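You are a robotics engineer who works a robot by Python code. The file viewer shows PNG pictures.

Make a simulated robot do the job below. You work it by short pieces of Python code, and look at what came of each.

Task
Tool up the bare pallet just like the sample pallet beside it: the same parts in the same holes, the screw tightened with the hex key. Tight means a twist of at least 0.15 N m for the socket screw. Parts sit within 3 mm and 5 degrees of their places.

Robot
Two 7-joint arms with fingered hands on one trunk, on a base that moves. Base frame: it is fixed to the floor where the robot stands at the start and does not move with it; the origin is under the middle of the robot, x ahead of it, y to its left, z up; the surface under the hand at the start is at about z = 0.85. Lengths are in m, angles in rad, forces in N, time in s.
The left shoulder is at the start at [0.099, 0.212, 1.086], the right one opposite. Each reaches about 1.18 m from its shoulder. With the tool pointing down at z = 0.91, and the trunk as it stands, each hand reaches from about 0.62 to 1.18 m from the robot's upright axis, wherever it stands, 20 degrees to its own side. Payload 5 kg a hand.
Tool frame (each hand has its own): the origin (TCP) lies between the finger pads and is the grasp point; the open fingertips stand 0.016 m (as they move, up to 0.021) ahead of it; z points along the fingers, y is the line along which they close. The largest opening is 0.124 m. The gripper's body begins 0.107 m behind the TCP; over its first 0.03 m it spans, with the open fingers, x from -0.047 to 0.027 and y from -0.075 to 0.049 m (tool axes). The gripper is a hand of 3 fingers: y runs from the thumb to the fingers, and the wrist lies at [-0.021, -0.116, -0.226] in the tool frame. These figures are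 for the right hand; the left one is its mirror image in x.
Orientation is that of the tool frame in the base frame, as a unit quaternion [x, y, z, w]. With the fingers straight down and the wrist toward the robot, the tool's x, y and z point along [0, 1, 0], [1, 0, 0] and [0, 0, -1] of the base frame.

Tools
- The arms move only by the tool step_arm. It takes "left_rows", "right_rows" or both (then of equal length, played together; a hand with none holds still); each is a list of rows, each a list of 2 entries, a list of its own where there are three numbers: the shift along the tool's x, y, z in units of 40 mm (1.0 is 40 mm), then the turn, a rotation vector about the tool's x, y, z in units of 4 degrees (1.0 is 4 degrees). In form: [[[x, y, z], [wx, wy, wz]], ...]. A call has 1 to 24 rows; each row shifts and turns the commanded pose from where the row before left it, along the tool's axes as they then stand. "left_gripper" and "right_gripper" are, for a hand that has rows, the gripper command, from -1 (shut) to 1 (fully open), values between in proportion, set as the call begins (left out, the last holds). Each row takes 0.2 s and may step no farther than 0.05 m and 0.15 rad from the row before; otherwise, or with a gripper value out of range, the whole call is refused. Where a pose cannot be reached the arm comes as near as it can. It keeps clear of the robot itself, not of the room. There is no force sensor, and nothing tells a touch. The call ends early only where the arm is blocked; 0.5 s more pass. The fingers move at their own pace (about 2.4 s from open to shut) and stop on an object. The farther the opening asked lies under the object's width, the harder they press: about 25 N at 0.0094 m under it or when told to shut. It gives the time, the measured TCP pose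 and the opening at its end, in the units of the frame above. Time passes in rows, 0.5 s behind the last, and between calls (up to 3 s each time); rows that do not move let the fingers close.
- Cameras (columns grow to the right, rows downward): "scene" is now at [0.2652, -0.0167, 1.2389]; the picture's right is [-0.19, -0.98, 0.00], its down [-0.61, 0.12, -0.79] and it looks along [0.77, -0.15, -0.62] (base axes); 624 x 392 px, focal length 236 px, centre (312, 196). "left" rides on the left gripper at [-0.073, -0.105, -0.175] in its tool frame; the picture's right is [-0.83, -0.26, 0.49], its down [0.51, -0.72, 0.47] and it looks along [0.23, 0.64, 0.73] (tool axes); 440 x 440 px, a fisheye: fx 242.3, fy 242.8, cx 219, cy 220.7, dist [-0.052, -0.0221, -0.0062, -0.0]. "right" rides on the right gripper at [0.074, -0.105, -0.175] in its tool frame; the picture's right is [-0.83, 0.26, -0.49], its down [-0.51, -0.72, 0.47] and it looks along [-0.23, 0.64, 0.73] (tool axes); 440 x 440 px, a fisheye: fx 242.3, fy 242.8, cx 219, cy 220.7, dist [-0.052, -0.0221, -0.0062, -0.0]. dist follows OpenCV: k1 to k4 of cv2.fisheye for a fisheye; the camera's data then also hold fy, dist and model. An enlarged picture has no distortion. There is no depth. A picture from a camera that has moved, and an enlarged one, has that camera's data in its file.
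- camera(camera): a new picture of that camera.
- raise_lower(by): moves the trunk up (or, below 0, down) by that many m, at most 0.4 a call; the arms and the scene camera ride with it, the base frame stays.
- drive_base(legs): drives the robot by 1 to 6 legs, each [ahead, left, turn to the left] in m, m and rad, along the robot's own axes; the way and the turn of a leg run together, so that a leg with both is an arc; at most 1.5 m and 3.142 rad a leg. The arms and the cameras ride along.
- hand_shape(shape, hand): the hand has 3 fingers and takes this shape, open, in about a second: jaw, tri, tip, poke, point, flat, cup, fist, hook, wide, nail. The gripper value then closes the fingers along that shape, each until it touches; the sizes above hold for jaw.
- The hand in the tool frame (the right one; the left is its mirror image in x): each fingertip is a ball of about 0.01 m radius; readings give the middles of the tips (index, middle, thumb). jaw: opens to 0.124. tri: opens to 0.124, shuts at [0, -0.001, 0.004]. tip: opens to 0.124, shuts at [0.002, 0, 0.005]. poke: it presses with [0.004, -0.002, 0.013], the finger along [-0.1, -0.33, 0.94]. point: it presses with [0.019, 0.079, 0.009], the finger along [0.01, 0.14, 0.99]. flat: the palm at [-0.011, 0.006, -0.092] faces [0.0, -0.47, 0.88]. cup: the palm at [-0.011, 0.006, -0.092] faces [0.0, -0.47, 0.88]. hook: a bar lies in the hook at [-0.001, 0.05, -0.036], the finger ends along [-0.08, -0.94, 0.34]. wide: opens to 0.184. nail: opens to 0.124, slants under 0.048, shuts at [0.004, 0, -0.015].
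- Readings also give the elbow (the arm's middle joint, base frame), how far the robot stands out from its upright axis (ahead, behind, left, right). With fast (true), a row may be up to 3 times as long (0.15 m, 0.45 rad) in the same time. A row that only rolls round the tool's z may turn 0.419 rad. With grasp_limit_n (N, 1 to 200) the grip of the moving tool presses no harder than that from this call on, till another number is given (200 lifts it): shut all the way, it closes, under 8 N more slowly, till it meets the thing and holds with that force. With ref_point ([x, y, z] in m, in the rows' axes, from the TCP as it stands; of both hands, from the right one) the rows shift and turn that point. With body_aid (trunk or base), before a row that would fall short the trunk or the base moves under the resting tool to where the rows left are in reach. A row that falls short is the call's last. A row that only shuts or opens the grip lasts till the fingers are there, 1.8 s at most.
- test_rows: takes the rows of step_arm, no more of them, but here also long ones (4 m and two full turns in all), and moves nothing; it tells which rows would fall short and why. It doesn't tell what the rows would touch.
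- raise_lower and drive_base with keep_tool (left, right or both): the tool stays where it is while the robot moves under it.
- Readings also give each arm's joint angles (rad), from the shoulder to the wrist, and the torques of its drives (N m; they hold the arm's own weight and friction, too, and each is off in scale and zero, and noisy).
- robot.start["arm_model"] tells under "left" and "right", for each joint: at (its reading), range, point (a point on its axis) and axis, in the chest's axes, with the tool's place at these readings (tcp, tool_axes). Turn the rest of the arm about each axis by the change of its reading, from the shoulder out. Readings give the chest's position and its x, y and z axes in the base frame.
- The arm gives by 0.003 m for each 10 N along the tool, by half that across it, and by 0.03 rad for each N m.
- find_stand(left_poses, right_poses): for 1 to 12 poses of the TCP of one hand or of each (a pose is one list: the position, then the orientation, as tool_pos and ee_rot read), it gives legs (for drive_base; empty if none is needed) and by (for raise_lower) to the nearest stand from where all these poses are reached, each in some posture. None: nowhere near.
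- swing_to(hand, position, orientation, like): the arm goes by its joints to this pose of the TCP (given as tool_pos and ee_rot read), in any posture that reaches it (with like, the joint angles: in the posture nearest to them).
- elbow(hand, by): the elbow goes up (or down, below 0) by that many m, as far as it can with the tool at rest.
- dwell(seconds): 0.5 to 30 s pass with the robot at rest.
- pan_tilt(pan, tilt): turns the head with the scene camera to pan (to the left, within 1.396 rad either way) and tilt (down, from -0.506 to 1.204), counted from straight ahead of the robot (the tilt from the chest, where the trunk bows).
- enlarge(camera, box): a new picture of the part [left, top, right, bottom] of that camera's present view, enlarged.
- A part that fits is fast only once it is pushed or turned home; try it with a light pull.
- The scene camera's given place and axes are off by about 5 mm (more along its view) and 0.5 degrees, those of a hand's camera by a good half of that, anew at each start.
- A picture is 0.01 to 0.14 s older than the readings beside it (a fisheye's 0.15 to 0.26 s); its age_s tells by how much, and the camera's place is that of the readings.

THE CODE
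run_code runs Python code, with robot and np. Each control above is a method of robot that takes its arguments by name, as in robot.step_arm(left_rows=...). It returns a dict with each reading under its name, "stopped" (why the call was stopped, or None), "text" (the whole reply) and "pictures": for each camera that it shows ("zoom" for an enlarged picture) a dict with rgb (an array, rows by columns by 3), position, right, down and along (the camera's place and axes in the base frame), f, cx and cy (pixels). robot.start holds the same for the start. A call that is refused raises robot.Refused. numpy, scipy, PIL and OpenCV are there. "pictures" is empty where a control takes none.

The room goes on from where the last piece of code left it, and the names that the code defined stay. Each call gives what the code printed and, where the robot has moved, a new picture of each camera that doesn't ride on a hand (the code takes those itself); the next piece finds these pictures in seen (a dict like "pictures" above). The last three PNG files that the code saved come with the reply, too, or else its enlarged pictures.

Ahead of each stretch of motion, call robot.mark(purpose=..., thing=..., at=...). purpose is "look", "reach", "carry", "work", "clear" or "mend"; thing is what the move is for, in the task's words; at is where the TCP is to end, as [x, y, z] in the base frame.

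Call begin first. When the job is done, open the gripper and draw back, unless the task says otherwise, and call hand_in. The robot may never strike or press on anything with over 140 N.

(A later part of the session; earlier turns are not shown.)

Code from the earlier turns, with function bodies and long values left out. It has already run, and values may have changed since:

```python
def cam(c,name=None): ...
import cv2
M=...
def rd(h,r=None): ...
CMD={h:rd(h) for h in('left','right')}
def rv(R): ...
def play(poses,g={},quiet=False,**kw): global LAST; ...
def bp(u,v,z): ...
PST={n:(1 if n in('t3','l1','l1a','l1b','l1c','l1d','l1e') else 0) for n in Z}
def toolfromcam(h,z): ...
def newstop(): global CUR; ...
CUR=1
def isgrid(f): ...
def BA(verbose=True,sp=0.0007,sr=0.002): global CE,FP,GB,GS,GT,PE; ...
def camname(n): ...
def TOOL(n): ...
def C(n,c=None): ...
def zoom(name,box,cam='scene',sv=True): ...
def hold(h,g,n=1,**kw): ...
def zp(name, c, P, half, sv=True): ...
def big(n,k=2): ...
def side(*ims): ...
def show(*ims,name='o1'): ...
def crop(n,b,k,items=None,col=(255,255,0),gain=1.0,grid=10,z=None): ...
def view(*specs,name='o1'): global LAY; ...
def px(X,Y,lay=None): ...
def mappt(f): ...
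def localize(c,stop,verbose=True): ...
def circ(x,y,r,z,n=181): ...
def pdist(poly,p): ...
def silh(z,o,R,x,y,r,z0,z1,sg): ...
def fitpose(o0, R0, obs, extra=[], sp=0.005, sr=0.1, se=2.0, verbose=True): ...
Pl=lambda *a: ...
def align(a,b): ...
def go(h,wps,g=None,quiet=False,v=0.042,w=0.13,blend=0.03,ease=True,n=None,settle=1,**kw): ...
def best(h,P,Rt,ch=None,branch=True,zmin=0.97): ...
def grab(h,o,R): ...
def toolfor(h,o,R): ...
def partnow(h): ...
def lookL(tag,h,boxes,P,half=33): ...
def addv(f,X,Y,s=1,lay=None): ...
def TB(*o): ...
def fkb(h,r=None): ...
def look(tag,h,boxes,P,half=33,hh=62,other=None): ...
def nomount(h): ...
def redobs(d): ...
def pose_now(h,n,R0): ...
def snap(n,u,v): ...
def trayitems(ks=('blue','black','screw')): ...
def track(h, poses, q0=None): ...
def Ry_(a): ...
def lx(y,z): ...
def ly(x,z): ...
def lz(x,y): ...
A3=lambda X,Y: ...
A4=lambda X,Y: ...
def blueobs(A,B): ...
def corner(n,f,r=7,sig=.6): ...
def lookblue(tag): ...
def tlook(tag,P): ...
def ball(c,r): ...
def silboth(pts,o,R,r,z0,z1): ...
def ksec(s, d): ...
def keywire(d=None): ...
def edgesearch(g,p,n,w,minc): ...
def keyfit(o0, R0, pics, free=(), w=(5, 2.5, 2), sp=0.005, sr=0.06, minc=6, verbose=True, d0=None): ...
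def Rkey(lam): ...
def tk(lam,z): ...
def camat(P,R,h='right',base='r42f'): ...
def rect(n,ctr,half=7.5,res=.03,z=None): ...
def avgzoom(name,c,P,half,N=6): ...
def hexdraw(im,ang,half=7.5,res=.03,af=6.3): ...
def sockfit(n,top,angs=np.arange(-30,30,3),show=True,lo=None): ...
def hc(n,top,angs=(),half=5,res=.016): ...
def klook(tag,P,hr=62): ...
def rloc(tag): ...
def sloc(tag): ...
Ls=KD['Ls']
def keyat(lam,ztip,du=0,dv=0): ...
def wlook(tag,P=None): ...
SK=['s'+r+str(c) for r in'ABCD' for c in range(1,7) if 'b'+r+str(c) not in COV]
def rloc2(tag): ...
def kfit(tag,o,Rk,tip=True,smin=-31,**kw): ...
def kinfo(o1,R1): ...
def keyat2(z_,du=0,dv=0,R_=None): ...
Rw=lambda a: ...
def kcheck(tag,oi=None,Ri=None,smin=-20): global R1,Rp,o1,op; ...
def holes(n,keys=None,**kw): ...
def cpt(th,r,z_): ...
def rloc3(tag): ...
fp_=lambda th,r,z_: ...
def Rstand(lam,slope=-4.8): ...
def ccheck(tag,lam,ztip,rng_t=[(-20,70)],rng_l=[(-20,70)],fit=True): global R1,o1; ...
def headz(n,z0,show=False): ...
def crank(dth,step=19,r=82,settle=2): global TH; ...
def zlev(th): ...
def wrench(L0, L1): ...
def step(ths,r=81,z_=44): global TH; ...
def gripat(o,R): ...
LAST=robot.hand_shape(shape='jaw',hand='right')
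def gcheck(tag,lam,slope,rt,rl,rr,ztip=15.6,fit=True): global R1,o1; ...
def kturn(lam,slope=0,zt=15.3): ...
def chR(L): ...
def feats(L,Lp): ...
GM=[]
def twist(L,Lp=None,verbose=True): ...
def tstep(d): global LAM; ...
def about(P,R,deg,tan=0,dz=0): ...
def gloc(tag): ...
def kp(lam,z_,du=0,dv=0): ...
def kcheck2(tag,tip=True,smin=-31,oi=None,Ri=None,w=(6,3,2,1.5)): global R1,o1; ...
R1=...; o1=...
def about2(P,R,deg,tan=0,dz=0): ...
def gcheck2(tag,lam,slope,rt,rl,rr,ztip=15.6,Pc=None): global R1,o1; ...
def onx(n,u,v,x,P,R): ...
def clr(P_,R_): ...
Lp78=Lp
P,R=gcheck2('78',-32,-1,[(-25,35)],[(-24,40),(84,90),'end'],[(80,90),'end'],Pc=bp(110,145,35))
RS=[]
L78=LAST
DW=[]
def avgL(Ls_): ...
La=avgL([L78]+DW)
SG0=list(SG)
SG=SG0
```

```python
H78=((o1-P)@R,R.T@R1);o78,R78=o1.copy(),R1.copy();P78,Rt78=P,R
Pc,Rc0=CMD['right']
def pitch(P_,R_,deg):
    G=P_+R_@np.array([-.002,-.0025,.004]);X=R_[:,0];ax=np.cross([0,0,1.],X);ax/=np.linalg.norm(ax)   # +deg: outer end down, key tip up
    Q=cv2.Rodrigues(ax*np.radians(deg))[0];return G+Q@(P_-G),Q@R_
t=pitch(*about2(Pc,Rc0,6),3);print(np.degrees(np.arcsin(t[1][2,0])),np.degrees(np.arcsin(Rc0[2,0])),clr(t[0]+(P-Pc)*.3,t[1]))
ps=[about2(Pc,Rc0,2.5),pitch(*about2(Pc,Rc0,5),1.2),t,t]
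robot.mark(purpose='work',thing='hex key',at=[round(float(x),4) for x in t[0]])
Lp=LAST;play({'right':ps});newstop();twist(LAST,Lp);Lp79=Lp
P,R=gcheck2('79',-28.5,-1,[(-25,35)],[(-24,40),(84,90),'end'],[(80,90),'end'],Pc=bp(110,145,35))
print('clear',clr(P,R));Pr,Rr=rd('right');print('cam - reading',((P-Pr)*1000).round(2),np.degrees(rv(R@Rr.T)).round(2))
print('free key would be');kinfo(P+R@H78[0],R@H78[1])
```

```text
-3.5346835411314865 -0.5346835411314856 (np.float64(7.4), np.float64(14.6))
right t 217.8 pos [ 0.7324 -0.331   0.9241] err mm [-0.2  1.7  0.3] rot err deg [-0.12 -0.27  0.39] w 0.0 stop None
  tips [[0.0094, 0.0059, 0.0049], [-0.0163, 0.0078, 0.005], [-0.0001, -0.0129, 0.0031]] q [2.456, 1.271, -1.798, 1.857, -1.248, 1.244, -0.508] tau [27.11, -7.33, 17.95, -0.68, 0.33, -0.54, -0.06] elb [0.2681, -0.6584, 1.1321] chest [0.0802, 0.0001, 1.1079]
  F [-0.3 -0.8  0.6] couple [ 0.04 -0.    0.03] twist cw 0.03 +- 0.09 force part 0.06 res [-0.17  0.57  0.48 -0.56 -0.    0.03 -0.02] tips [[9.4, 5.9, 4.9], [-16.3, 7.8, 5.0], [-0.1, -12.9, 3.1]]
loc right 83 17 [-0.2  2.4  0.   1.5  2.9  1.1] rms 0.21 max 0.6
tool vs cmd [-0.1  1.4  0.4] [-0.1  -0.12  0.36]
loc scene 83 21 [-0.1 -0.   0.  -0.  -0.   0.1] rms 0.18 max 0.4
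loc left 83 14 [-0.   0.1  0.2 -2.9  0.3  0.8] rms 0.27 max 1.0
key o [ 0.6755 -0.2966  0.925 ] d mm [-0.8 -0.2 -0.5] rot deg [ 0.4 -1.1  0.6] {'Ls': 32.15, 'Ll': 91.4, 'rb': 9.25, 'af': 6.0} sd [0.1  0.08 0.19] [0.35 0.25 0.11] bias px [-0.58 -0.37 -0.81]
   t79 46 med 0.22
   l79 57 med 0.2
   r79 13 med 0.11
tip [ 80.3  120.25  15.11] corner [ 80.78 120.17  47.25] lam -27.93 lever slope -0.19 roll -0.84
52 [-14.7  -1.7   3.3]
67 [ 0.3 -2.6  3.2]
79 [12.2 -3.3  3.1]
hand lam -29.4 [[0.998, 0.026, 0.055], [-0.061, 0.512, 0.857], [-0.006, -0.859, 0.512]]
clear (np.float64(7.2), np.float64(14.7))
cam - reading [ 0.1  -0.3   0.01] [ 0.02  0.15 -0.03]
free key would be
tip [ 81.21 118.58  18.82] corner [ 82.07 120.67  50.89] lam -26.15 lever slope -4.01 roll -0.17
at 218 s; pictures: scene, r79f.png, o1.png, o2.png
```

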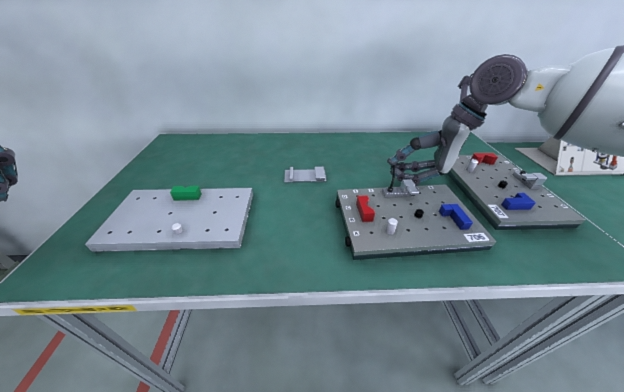

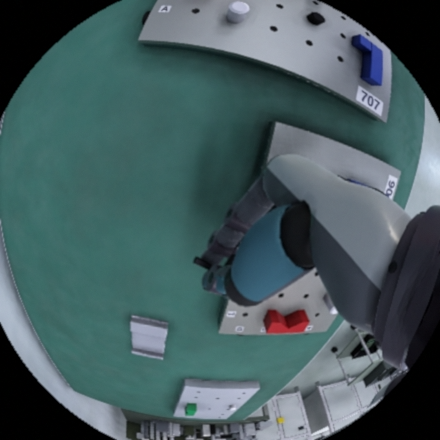

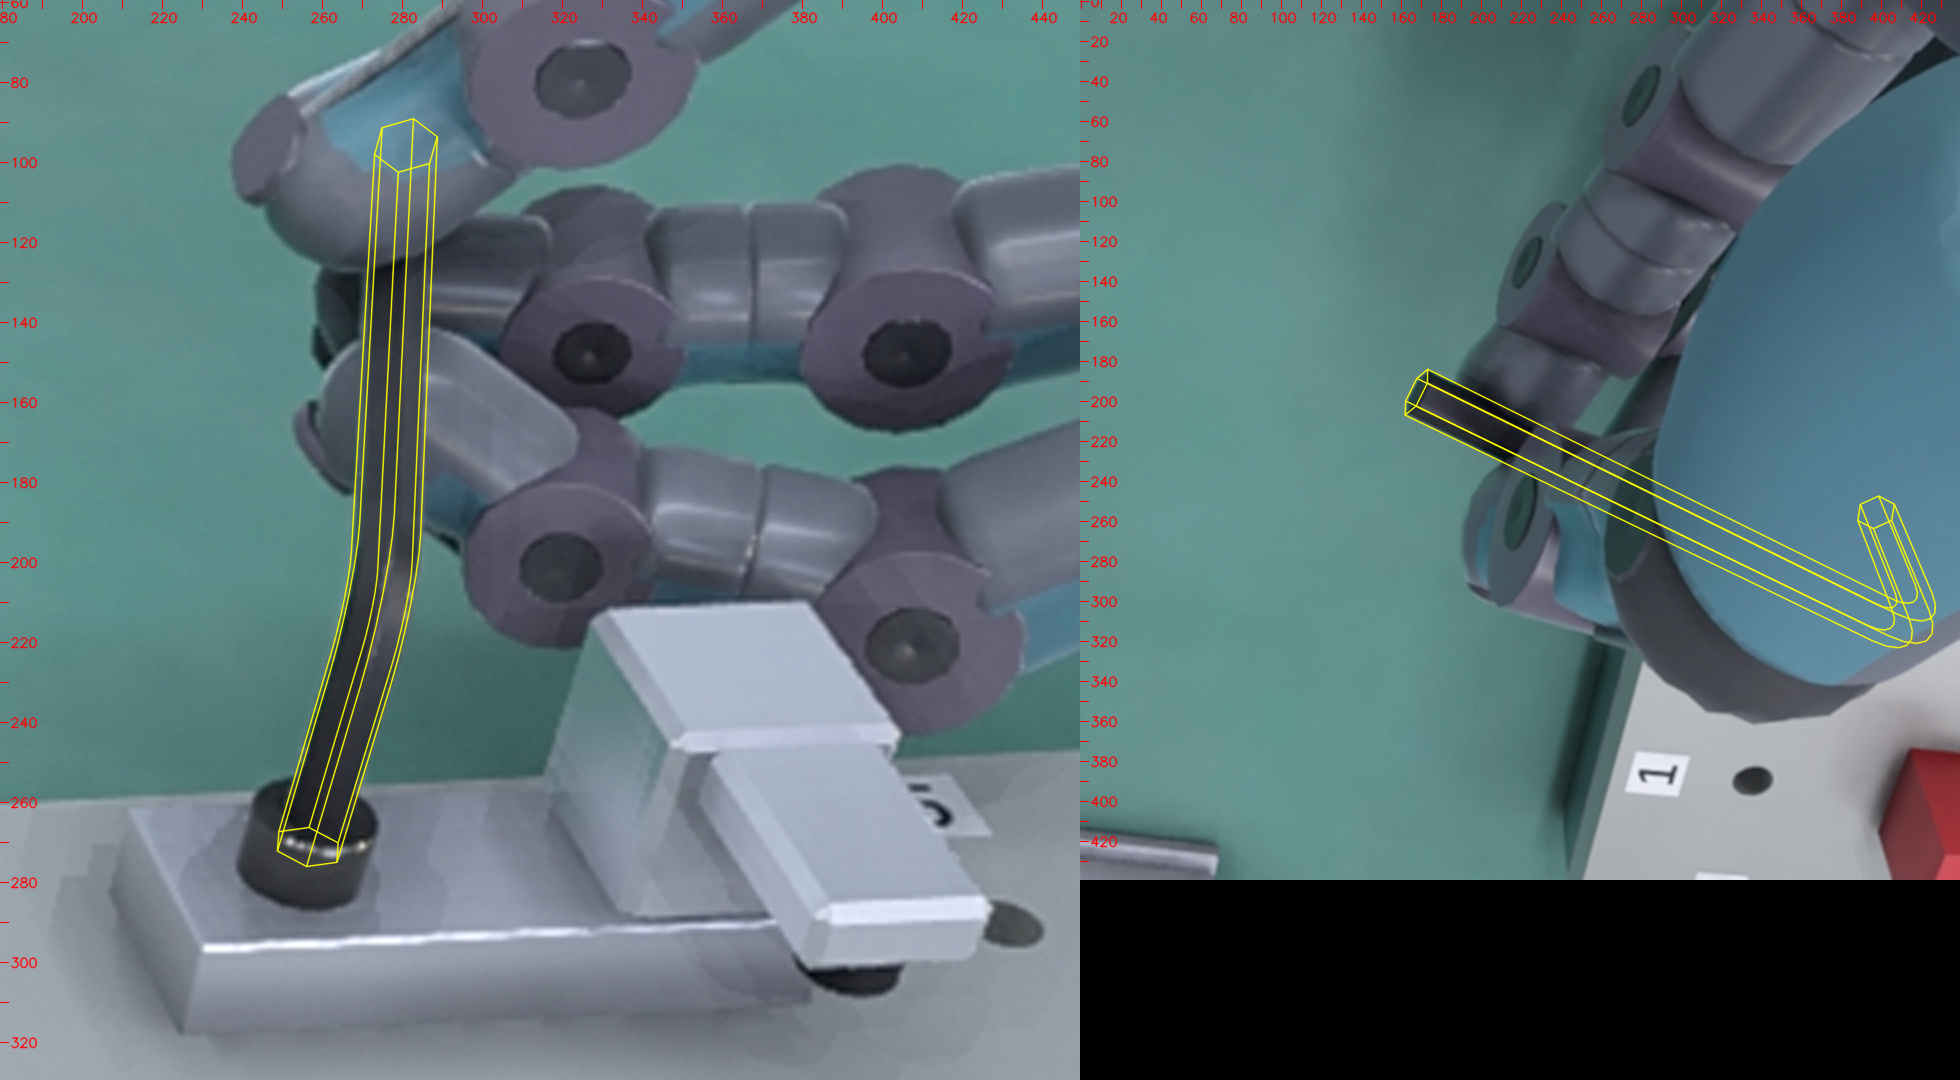

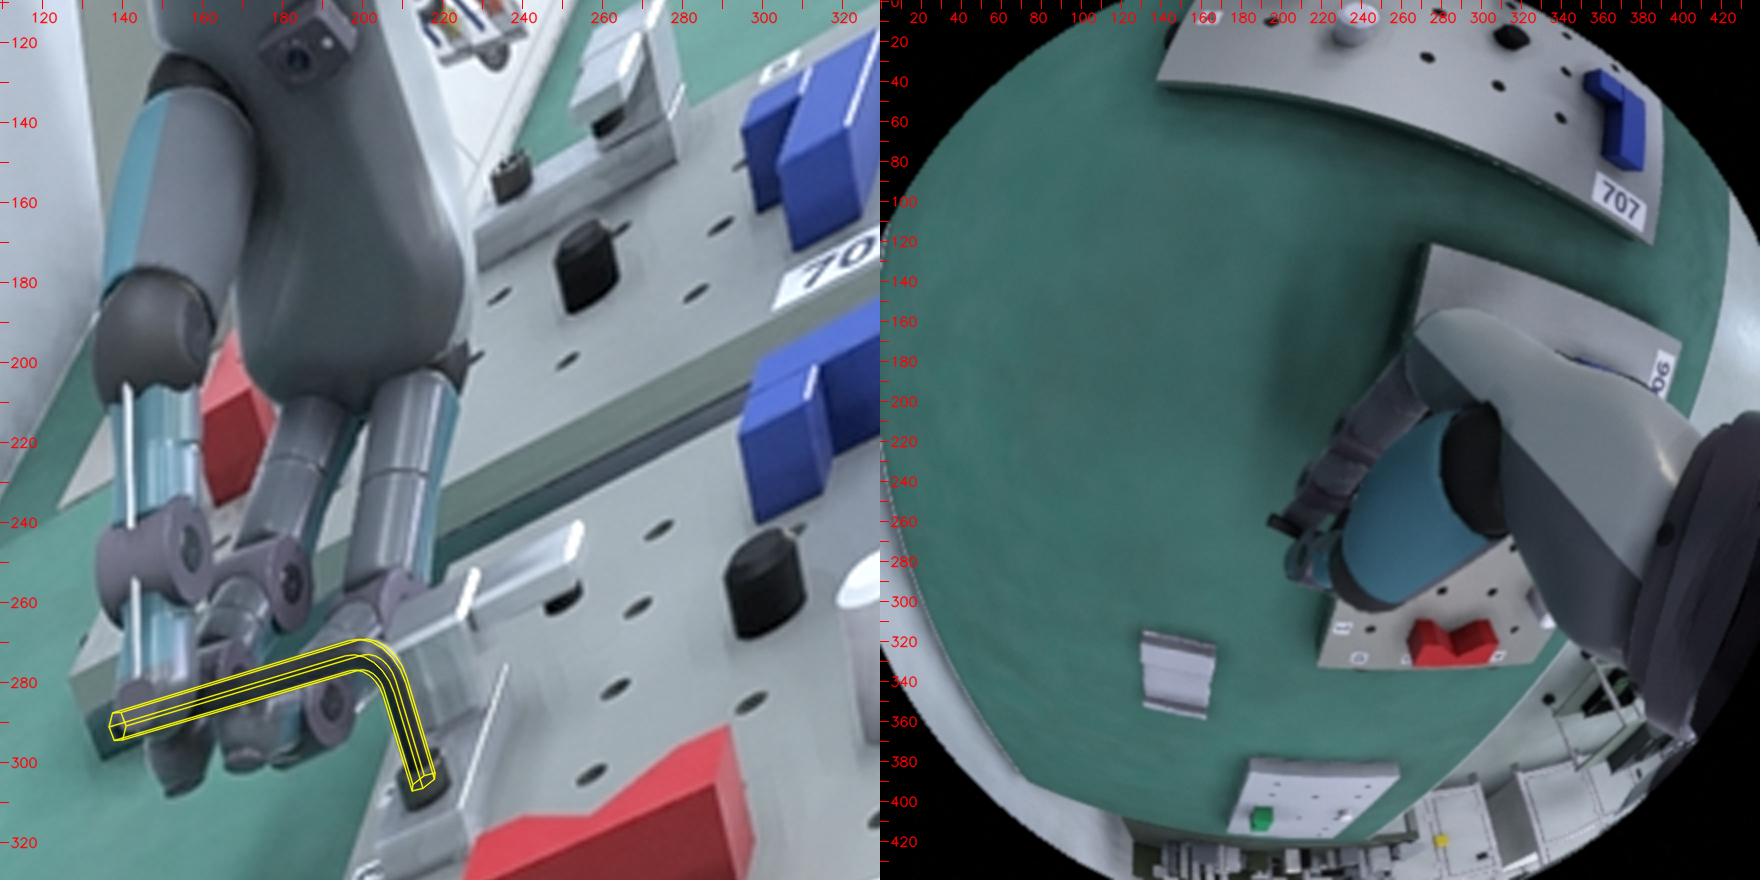

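```python
H79=((o1-P)@R,R.T@R1)
Pc,Rc0=CMD['right'];Xl=Rc0[:,0]*[1,1,0]
ps=[(Pc+[0,0,z/1000]-Xl*.0002,Rc0) for z in(1.5,3.5,6,8,8)]
robot.mark(purpose='carry',thing='hex key',at=[round(float(x),4) for x in ps[-1][0]])
Lp=LAST;play({'right':ps});newstop();twist(LAST,Lp)
def gcheck3(tag,H,rt,rl,rr,Pc):
    global o1,R1
    n='r'+tag;cam('right',n+'f');PST[n+'f']=CUR;zoom(n,(150,200,274,324),'right',False);holes(n)
    zp(n+'a','right',bp(40,40,0),60,False);holes(n+'a');zp(n+'b','right',bp(40,100,0),50,False);holes(n+'b');zoom(n+'c',(230,0,380,150),'right',False);holes(n+'c',keys=SK);localize('right',CUR)
    P,R=TOOL(n);print('tool vs cmd',((P-CMD['right'][0])*1000).round(1),np.degrees(rv(R@CMD['right'][1].T)).round(2))
    zp('t'+tag,'scene',Pc,33,False);zp('l'+tag,'left',Pc,37,False);holes('t'+tag);holes('l'+tag);sloc(tag)
    o1,R1=P+R@H[0],R@H[1];print('pred');kinfo(o1,R1)
    o1,R1,_=keyfit(o1,R1,{'t'+tag:rt,'l'+tag:rl,n:rr},w=(8,4,2,1.5),minc=3);kinfo(o1,R1)
    it=[(M['key'],o1,R1)]
    view(('t'+tag,(200,60,400,330),4,it,(255,255,0),1.3),('t'+tag,(200,60,400,330),4),name='o1')
    view(('l'+tag,(120,220,260,330),6,it,(255,255,0),1.3),('l'+tag,(120,220,260,330),6),name='o2')
    for s in (52,67,79): print(s,((o1+R1[:,0]*s/1000-P)@R*1000).round(1))
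    print('hand lam',np.degrees(np.arctan2(R[1,0],R[0,0])).round(1),(R.T@R1).round(3).tolist())
    return P,R
P,R=gcheck3('80',H79,[(-25,35)],[(-24,40),(84,90),'end'],[(80,90),'end'],bp(110,145,35))
```

```text
right t 218.9 pos [ 0.7319 -0.3302  0.9291] err mm [-0.5  2.4 -2.7] rot err deg [-0.19 -0.15  0.43] w 0.0 stop None
  tips [[0.0094, 0.0059, 0.0049], [-0.0155, 0.0103, 0.0047], [-0.0009, -0.0122, 0.0027]] q [2.461, 1.269, -1.791, 1.857, -1.244, 1.255, -0.506] tau [30.84, -6.84, 20.34, -3.23, -0.36, -1.49, 0.18] elb [0.2682, -0.6563, 1.136] chest [0.0801, 0.0005, 1.1079]
  F [ 3.4 -3.2  4.4] couple [ 0.01  0.03 -0.03] twist cw 0.11 +- 0.09 force part 0.08 res [ 3.5   1.27  2.69 -3.01 -0.69 -0.91  0.23] tips [[9.4, 5.9, 4.9], [-15.5, 10.3, 4.7], [-0.9, -12.2, 2.7]]
loc right 84 19 [-0.   2.7 -0.2 -0.3  3.6  0.9] rms 0.19 max 0.4
tool vs cmd [-0.4  2.6 -2.3] [-0.16  0.    0.46]
loc scene 84 21 [-0.  -0.   0.  -0.  -0.   0.1] rms 0.16 max 0.3
loc left 84 14 [-0.   0.   0.3 -2.9  0.3  0.8] rms 0.25 max 0.9
pred
tip [ 79.2  119.54  20.58] corner [ 79.63 119.53  52.72] lam -27.83 lever slope -0.27 roll -0.73
key o [ 0.6735 -0.2961  0.9252] d mm [-1.5 -0.8 -5.2] rot deg [-0.7 -3.8  1.2] {'Ls': 32.15, 'Ll': 91.4, 'rb': 9.25, 'af': 6.0} sd [0.12 0.09 0.24] [0.42 0.3  0.14] bias px [-0.54 -0.23 -0.74]
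   t80 45 med 0.17
   l80 57 med 0.3
   r80 12 med 0.12
tip [ 80.25 120.26  15.43] corner [ 80.56 118.08  47.5 ] lam -26.65 lever slope 3.44 roll -1.88
52 [-15.7   0.2   3.9]
67 [-0.8 -1.7  3.6]
79 [11.1 -3.3  3.4]
hand lam -29.3 [[0.992, 0.05, 0.118], [-0.127, 0.527, 0.84], [-0.021, -0.848, 0.529]]
at 219 s; pictures: scene, r80f.png, o1.png, o2.png
```

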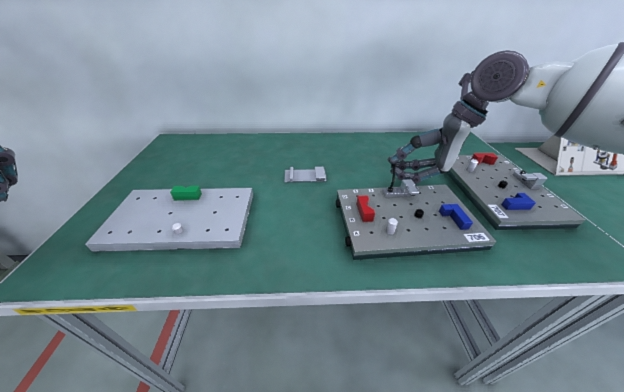

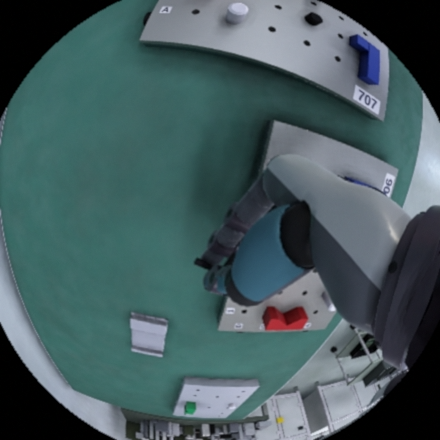

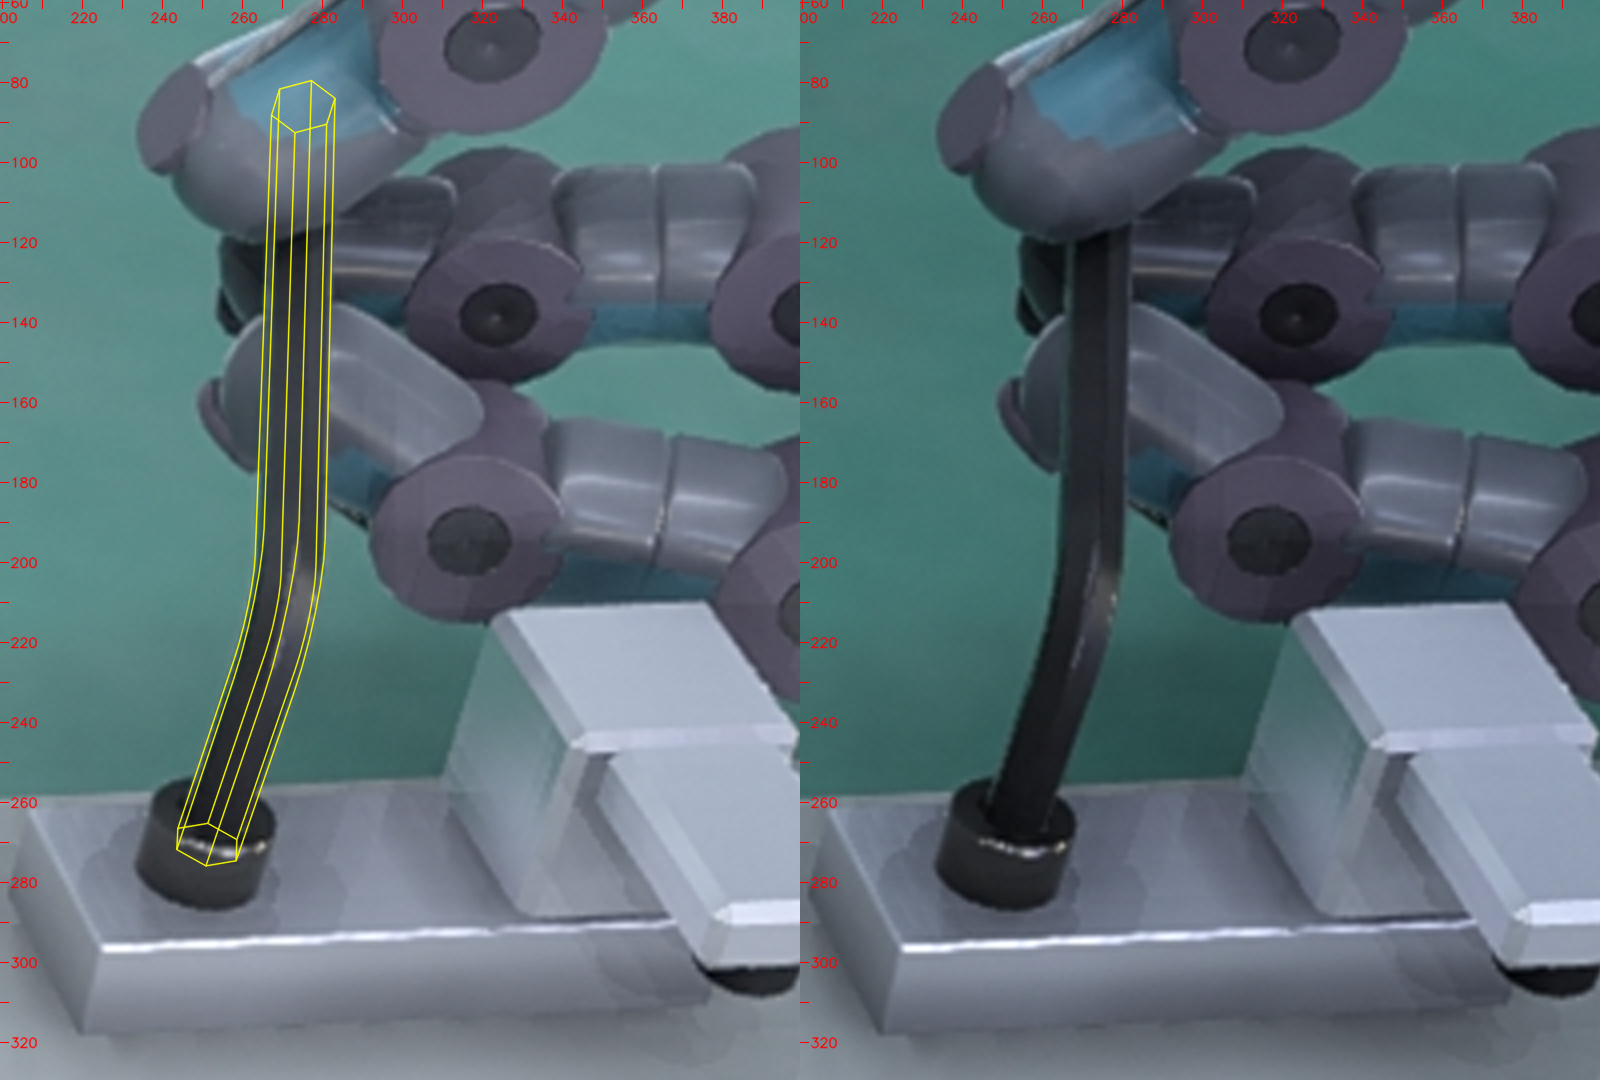

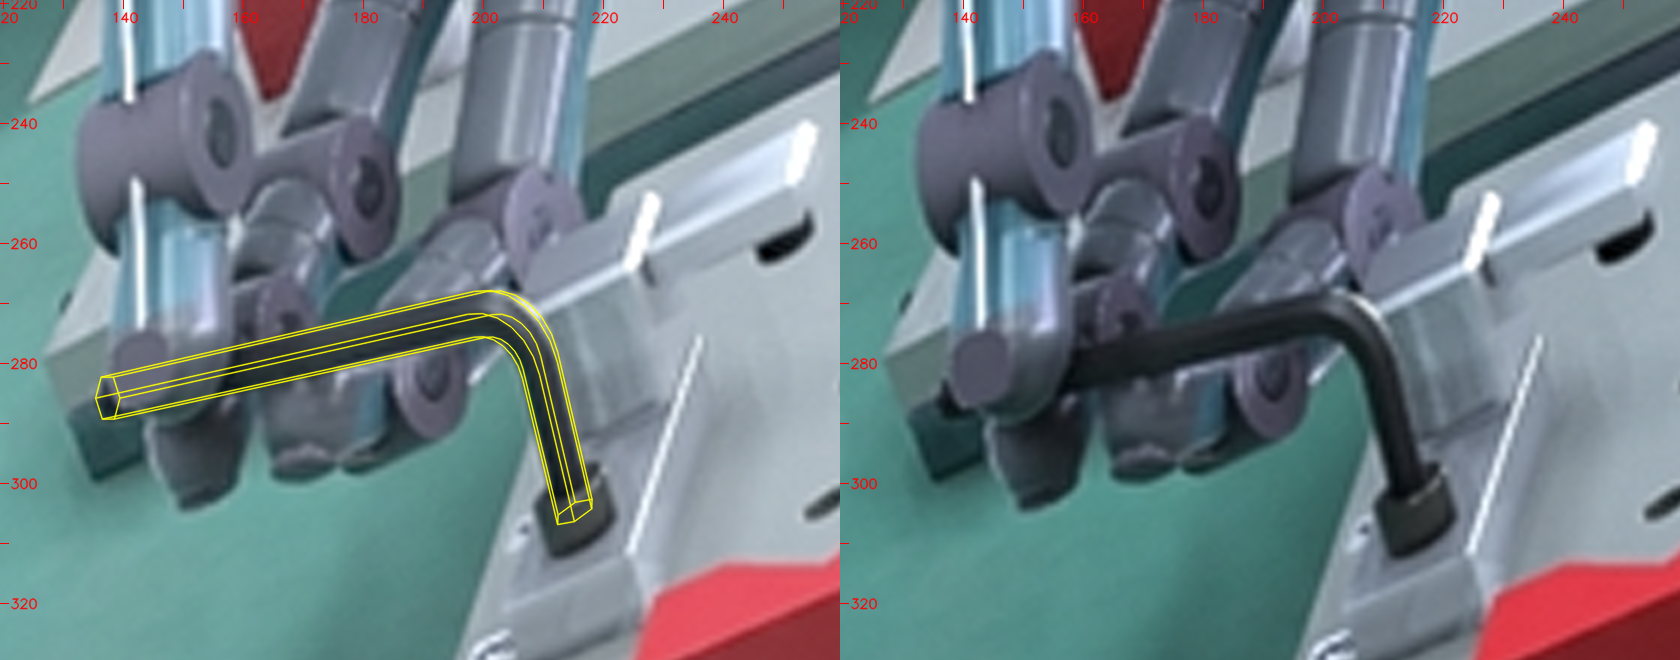

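```python
tip=o1+R1[:,2]*Ls/1000;Xk=R1[:,0]*[1,1,0];Xk/=np.linalg.norm(Xk);ccw=np.cross([0,0,1.],Xk)
def rotabout(P_,R_,c,ax,deg):
    Q=cv2.Rodrigues(np.array(ax,float)*np.radians(deg))[0];return c+Q@(P_-c),Q@R_
Pc,Rc0=CMD['right'];off=Pc-P
def stage(f,yaw=0,up=0):
    p,r=pitch(P,Rc0,1.3*f)
    p,r=rotabout(p,r,tip,ccw,3*f)
    p,r=rotabout(p,r,tip,Xk,-1.5*f)
    p=p-Xk*.001*f+[0,0,-.0006*f+up/1000]
    p,r=about2(p,r,yaw);return p+off,r
p,r=stage(1);Q=r@Rc0.T;print((p-Pc)*1000,np.degrees(rv(Q)));kinfo(tip-(Q@R1)[:,2]*Ls/1000,Q@R1);print(clr(p-off,r))
ps=[stage(.5),stage(1),stage(1,.3),stage(1,1.5),stage(1,2.7),stage(1,3)]
robot.mark(purpose='mend',thing='hex key',at=[round(float(x),4) for x in ps[-1][0]])
H80=((o1-P)@R,R.T@R1)
Lp=LAST;play({'right':ps});newstop();twist(LAST,Lp)
P,R=gcheck3('81',H80,[(-25,35)],[(-24,40),(84,90),'end'],[(80,90),'end'],bp(110,145,35))
```

```text
[ 1.1043  0.4097 -4.0056] [ 0.6501  4.4823 -0.0581]
tip [ 80.25 120.26  15.43] corner [ 80.66 120.62  47.57] lam -26.67 lever slope -0.86 roll -0.46
(np.float64(4.6), np.float64(19.9))
right t 220.5 pos [ 0.7354 -0.3293  0.9262] err mm [ 0.2 -0.1 -1.5] rot err deg [-0.12 -0.13 -0.19] w 0.0 stop None
  tips [[0.0094, 0.0059, 0.0049], [-0.0155, 0.0103, 0.0047], [-0.0009, -0.0122, 0.0027]] q [2.445, 1.223, -1.782, 1.785, -1.175, 1.328, -0.559] tau [29.39, -6.45, 18.23, -0.05, 0.45, -0.66, -0.03] elb [0.2875, -0.6504, 1.1392] chest [0.0802, 0.0003, 1.1079]
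  F [ 0.1 -0.5  0.8] couple [ 0.06 -0.07 -0.01] twist cw 0.04 +- 0.09 force part 0.03 res [ 0.31  1.    0.53  0.19 -0.02 -0.23 -0.  ] tips [[9.4, 5.9, 4.9], [-15.5, 10.3, 4.7], [-0.9, -12.2, 2.7]]
loc right 85 18 [-0.8  1.6  0.3  2.2  3.3  1.1] rms 0.18 max 0.4
tool vs cmd [ 0.6  1.8 -0.5] [-0.08  0.01 -0.04]
loc scene 85 21 [-0.  -0.1  0.  -0.1 -0.1  0.1] rms 0.15 max 0.3
loc left 85 13 [-0.   0.1  0.2 -3.   0.3  0.8] rms 0.33 max 0.9
pred
tip [ 79.76 119.9   18.18] corner [ 80.18 120.28  50.32] lam -24.18 lever slope -0.89 roll -0.5
key o [ 0.6761 -0.2967  0.9284] d mm [ 0.3 -0.7  0.4] rot deg [ 0.5 -0.3  0.2] {'Ls': 32.15, 'Ll': 91.4, 'rb': 9.25, 'af': 6.0} sd [0.1  0.08 0.19] [0.34 0.23 0.1 ] bias px [-0.6  -0.31 -0.73]
   t81 45 med 0.13
   l81 57 med 0.23
   r81 13 med 0.14
tip [ 80.14 120.41  18.59] corner [ 80.86 120.69  50.73] lam -23.94 lever slope -0.87 roll -1.06
52 [-15.1  -0.1   3.4]
67 [-0.3 -2.1  3.2]
79 [11.6 -3.6  3. ]
hand lam -27.0 [[0.991, 0.055, 0.118], [-0.129, 0.535, 0.835], [-0.017, -0.843, 0.537]]
at 221 s; pictures: scene, r81f.png, o1.png, o2.png
```

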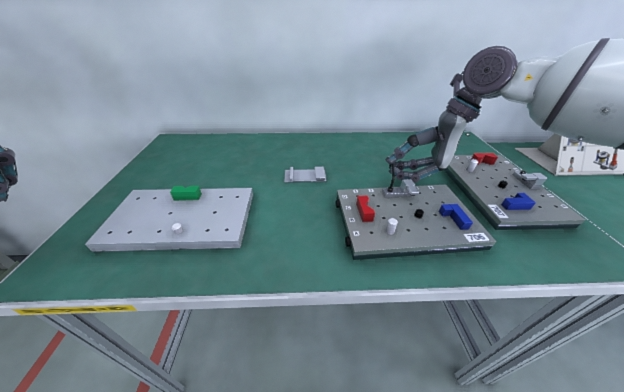

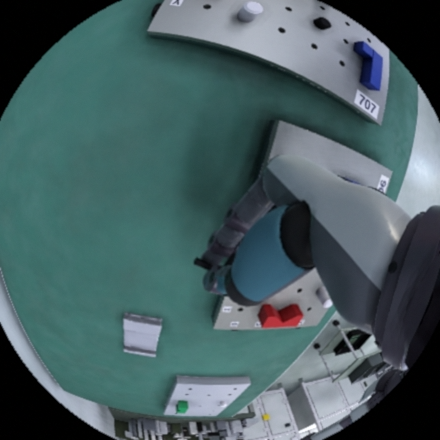

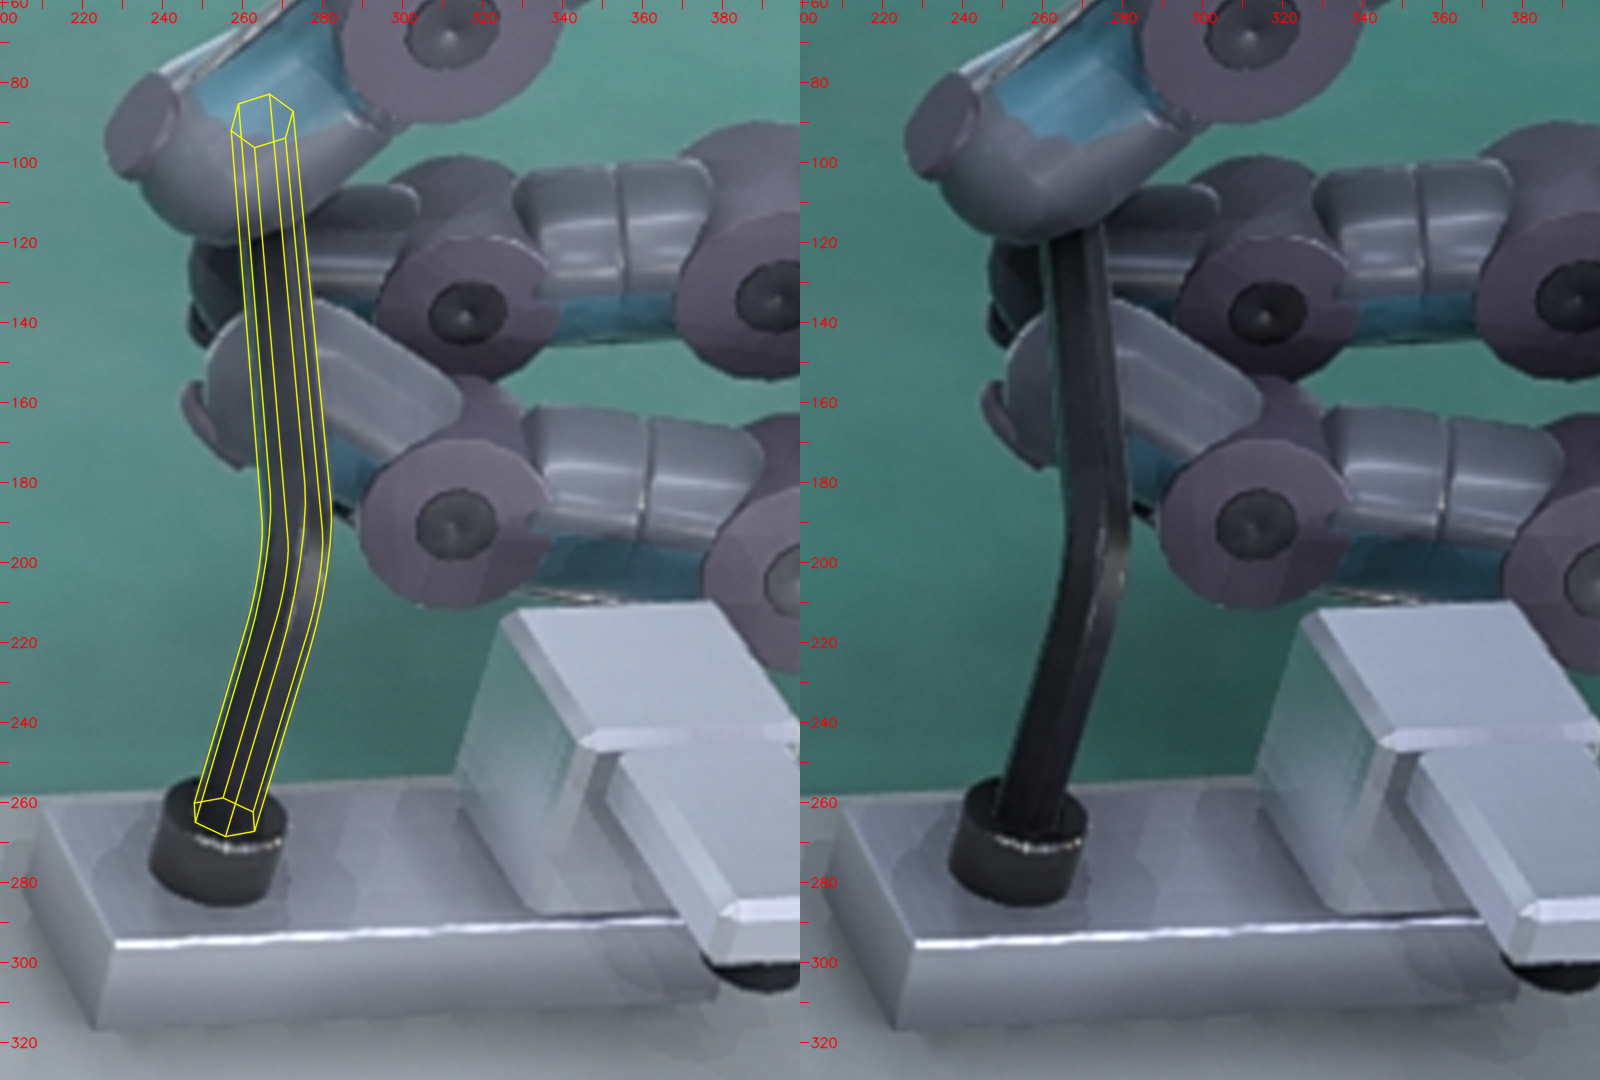

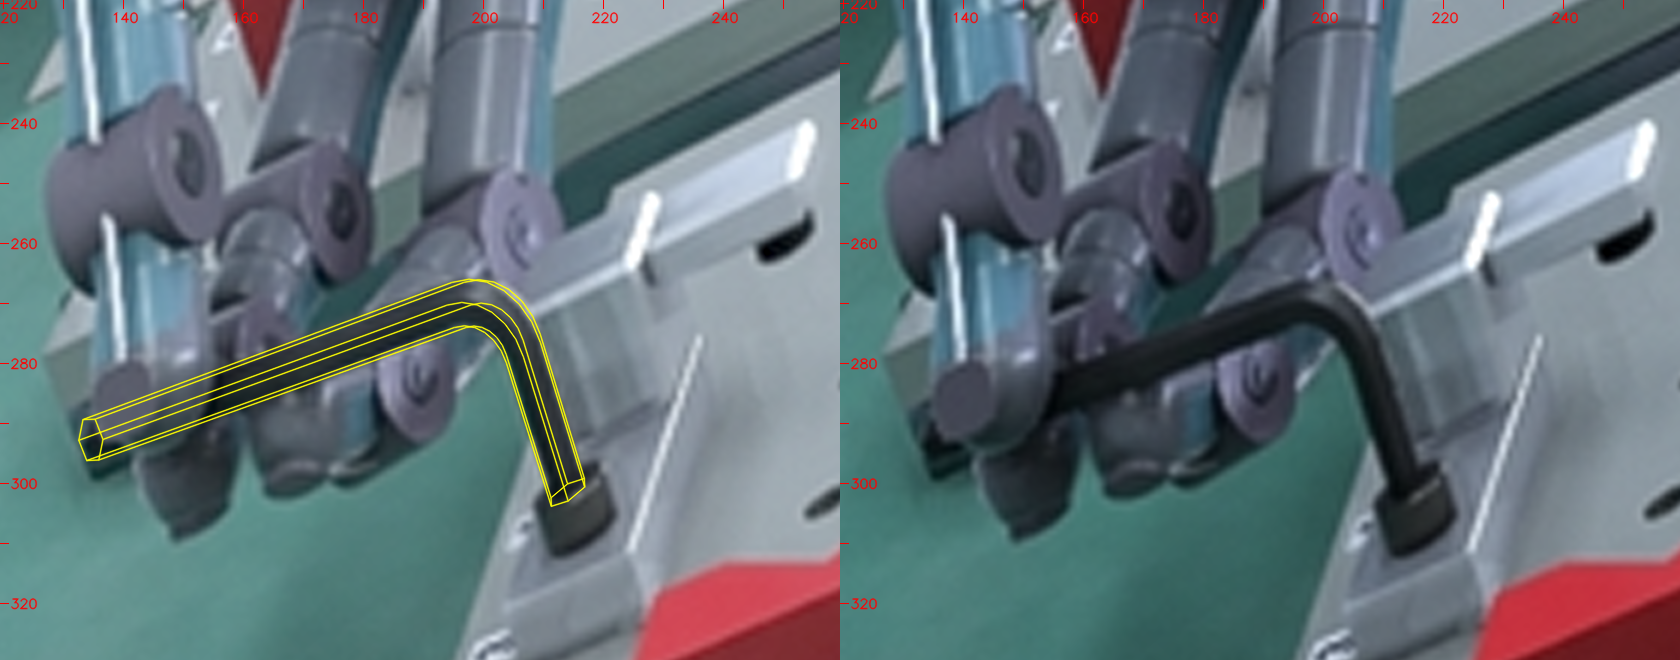

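```python
H81=((o1-P)@R,R.T@R1)
Pc,Rc0=CMD['right']
ps=[(Pc+[0,0,z/1000]-Xk*.0003*min(1,z/3),Rc0) for z in(1.5,4,7,9)]
robot.mark(purpose='carry',thing='hex key',at=[round(float(x),4) for x in ps[-1][0]])
Lp=LAST;play({'right':ps});newstop();twist(LAST,Lp)
P,R=gcheck3('82',H81,[(-28,35),'tip'],[(-28,40),(84,90),'end'],[(80,90),'end'],bp(110,145,35))
```

```text
right t 221.6 pos [ 0.7367 -0.3278  0.9368] err mm [1.8 1.3 0.1] rot err deg [-0.12 -0.19 -0.09] w 0.0 stop None
  tips [[0.0094, 0.0059, 0.0049], [-0.0153, 0.0102, 0.0052], [0.0001, -0.0129, 0.0027]] q [2.454, 1.223, -1.772, 1.782, -1.169, 1.344, -0.553] tau [28.92, -7.51, 18.0, -1.28, 0.58, -0.42, -0.04] elb [0.2863, -0.6483, 1.1429] chest [0.0801, 0.0003, 1.1079]
  F [-0.1 -0.5  0.5] couple [0.08 0.04 0.02] twist cw 0.02 +- 0.09 force part 0.04 res [-0.2   0.32  0.28 -0.91  0.11  0.02 -0.01] tips [[9.4, 5.9, 4.9], [-15.3, 10.2, 5.2], [0.1, -12.9, 2.7]]
loc right 86 17 [-0.8  2.5 -1.4 -0.5  2.8  0.9] rms 0.18 max 0.3
tool vs cmd [ 0.9  1.7 -1.2] [-0.05 -0.09 -0.07]
loc scene 86 21 [-0.  -0.  -0.   0.1  0.   0.1] rms 0.17 max 0.4
loc left 86 13 [-0.   0.   0.2 -2.8  0.3  1. ] rms 0.29 max 1.0
pred
tip [ 80.14 120.51  26.77] corner [ 80.88 120.74  58.91] lam -23.97 lever slope -0.79 roll -1.12
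key o [ 0.6763 -0.2973  0.936 ] d mm [ 0.2 -0.6 -0.6] rot deg [ 1.4 -1.  -0.2] {'Ls': 32.15, 'Ll': 91.4, 'rb': 9.25, 'af': 6.0} sd [0.13 0.1  0.21] [0.46 0.28 0.15] bias px [-0.19 -0.3  -0.51]
   t82 44 med 0.41
   l82 58 med 0.35
   r82 12 med 0.18
tip [ 79.85 121.29  26.18] corner [ 81.41 121.03  58.29] lam -24.19 lever slope -0.43 roll -2.8
52 [-14.6   0.4   3. ]
67 [ 0.2 -1.6  2.7]
79 [12.1 -3.2  2.4]
hand lam -27.0 [[0.991, 0.055, 0.123], [-0.133, 0.56, 0.818], [-0.024, -0.827, 0.562]]
at 222 s; pictures: scene, r82f.png, o1.png, o2.png
```

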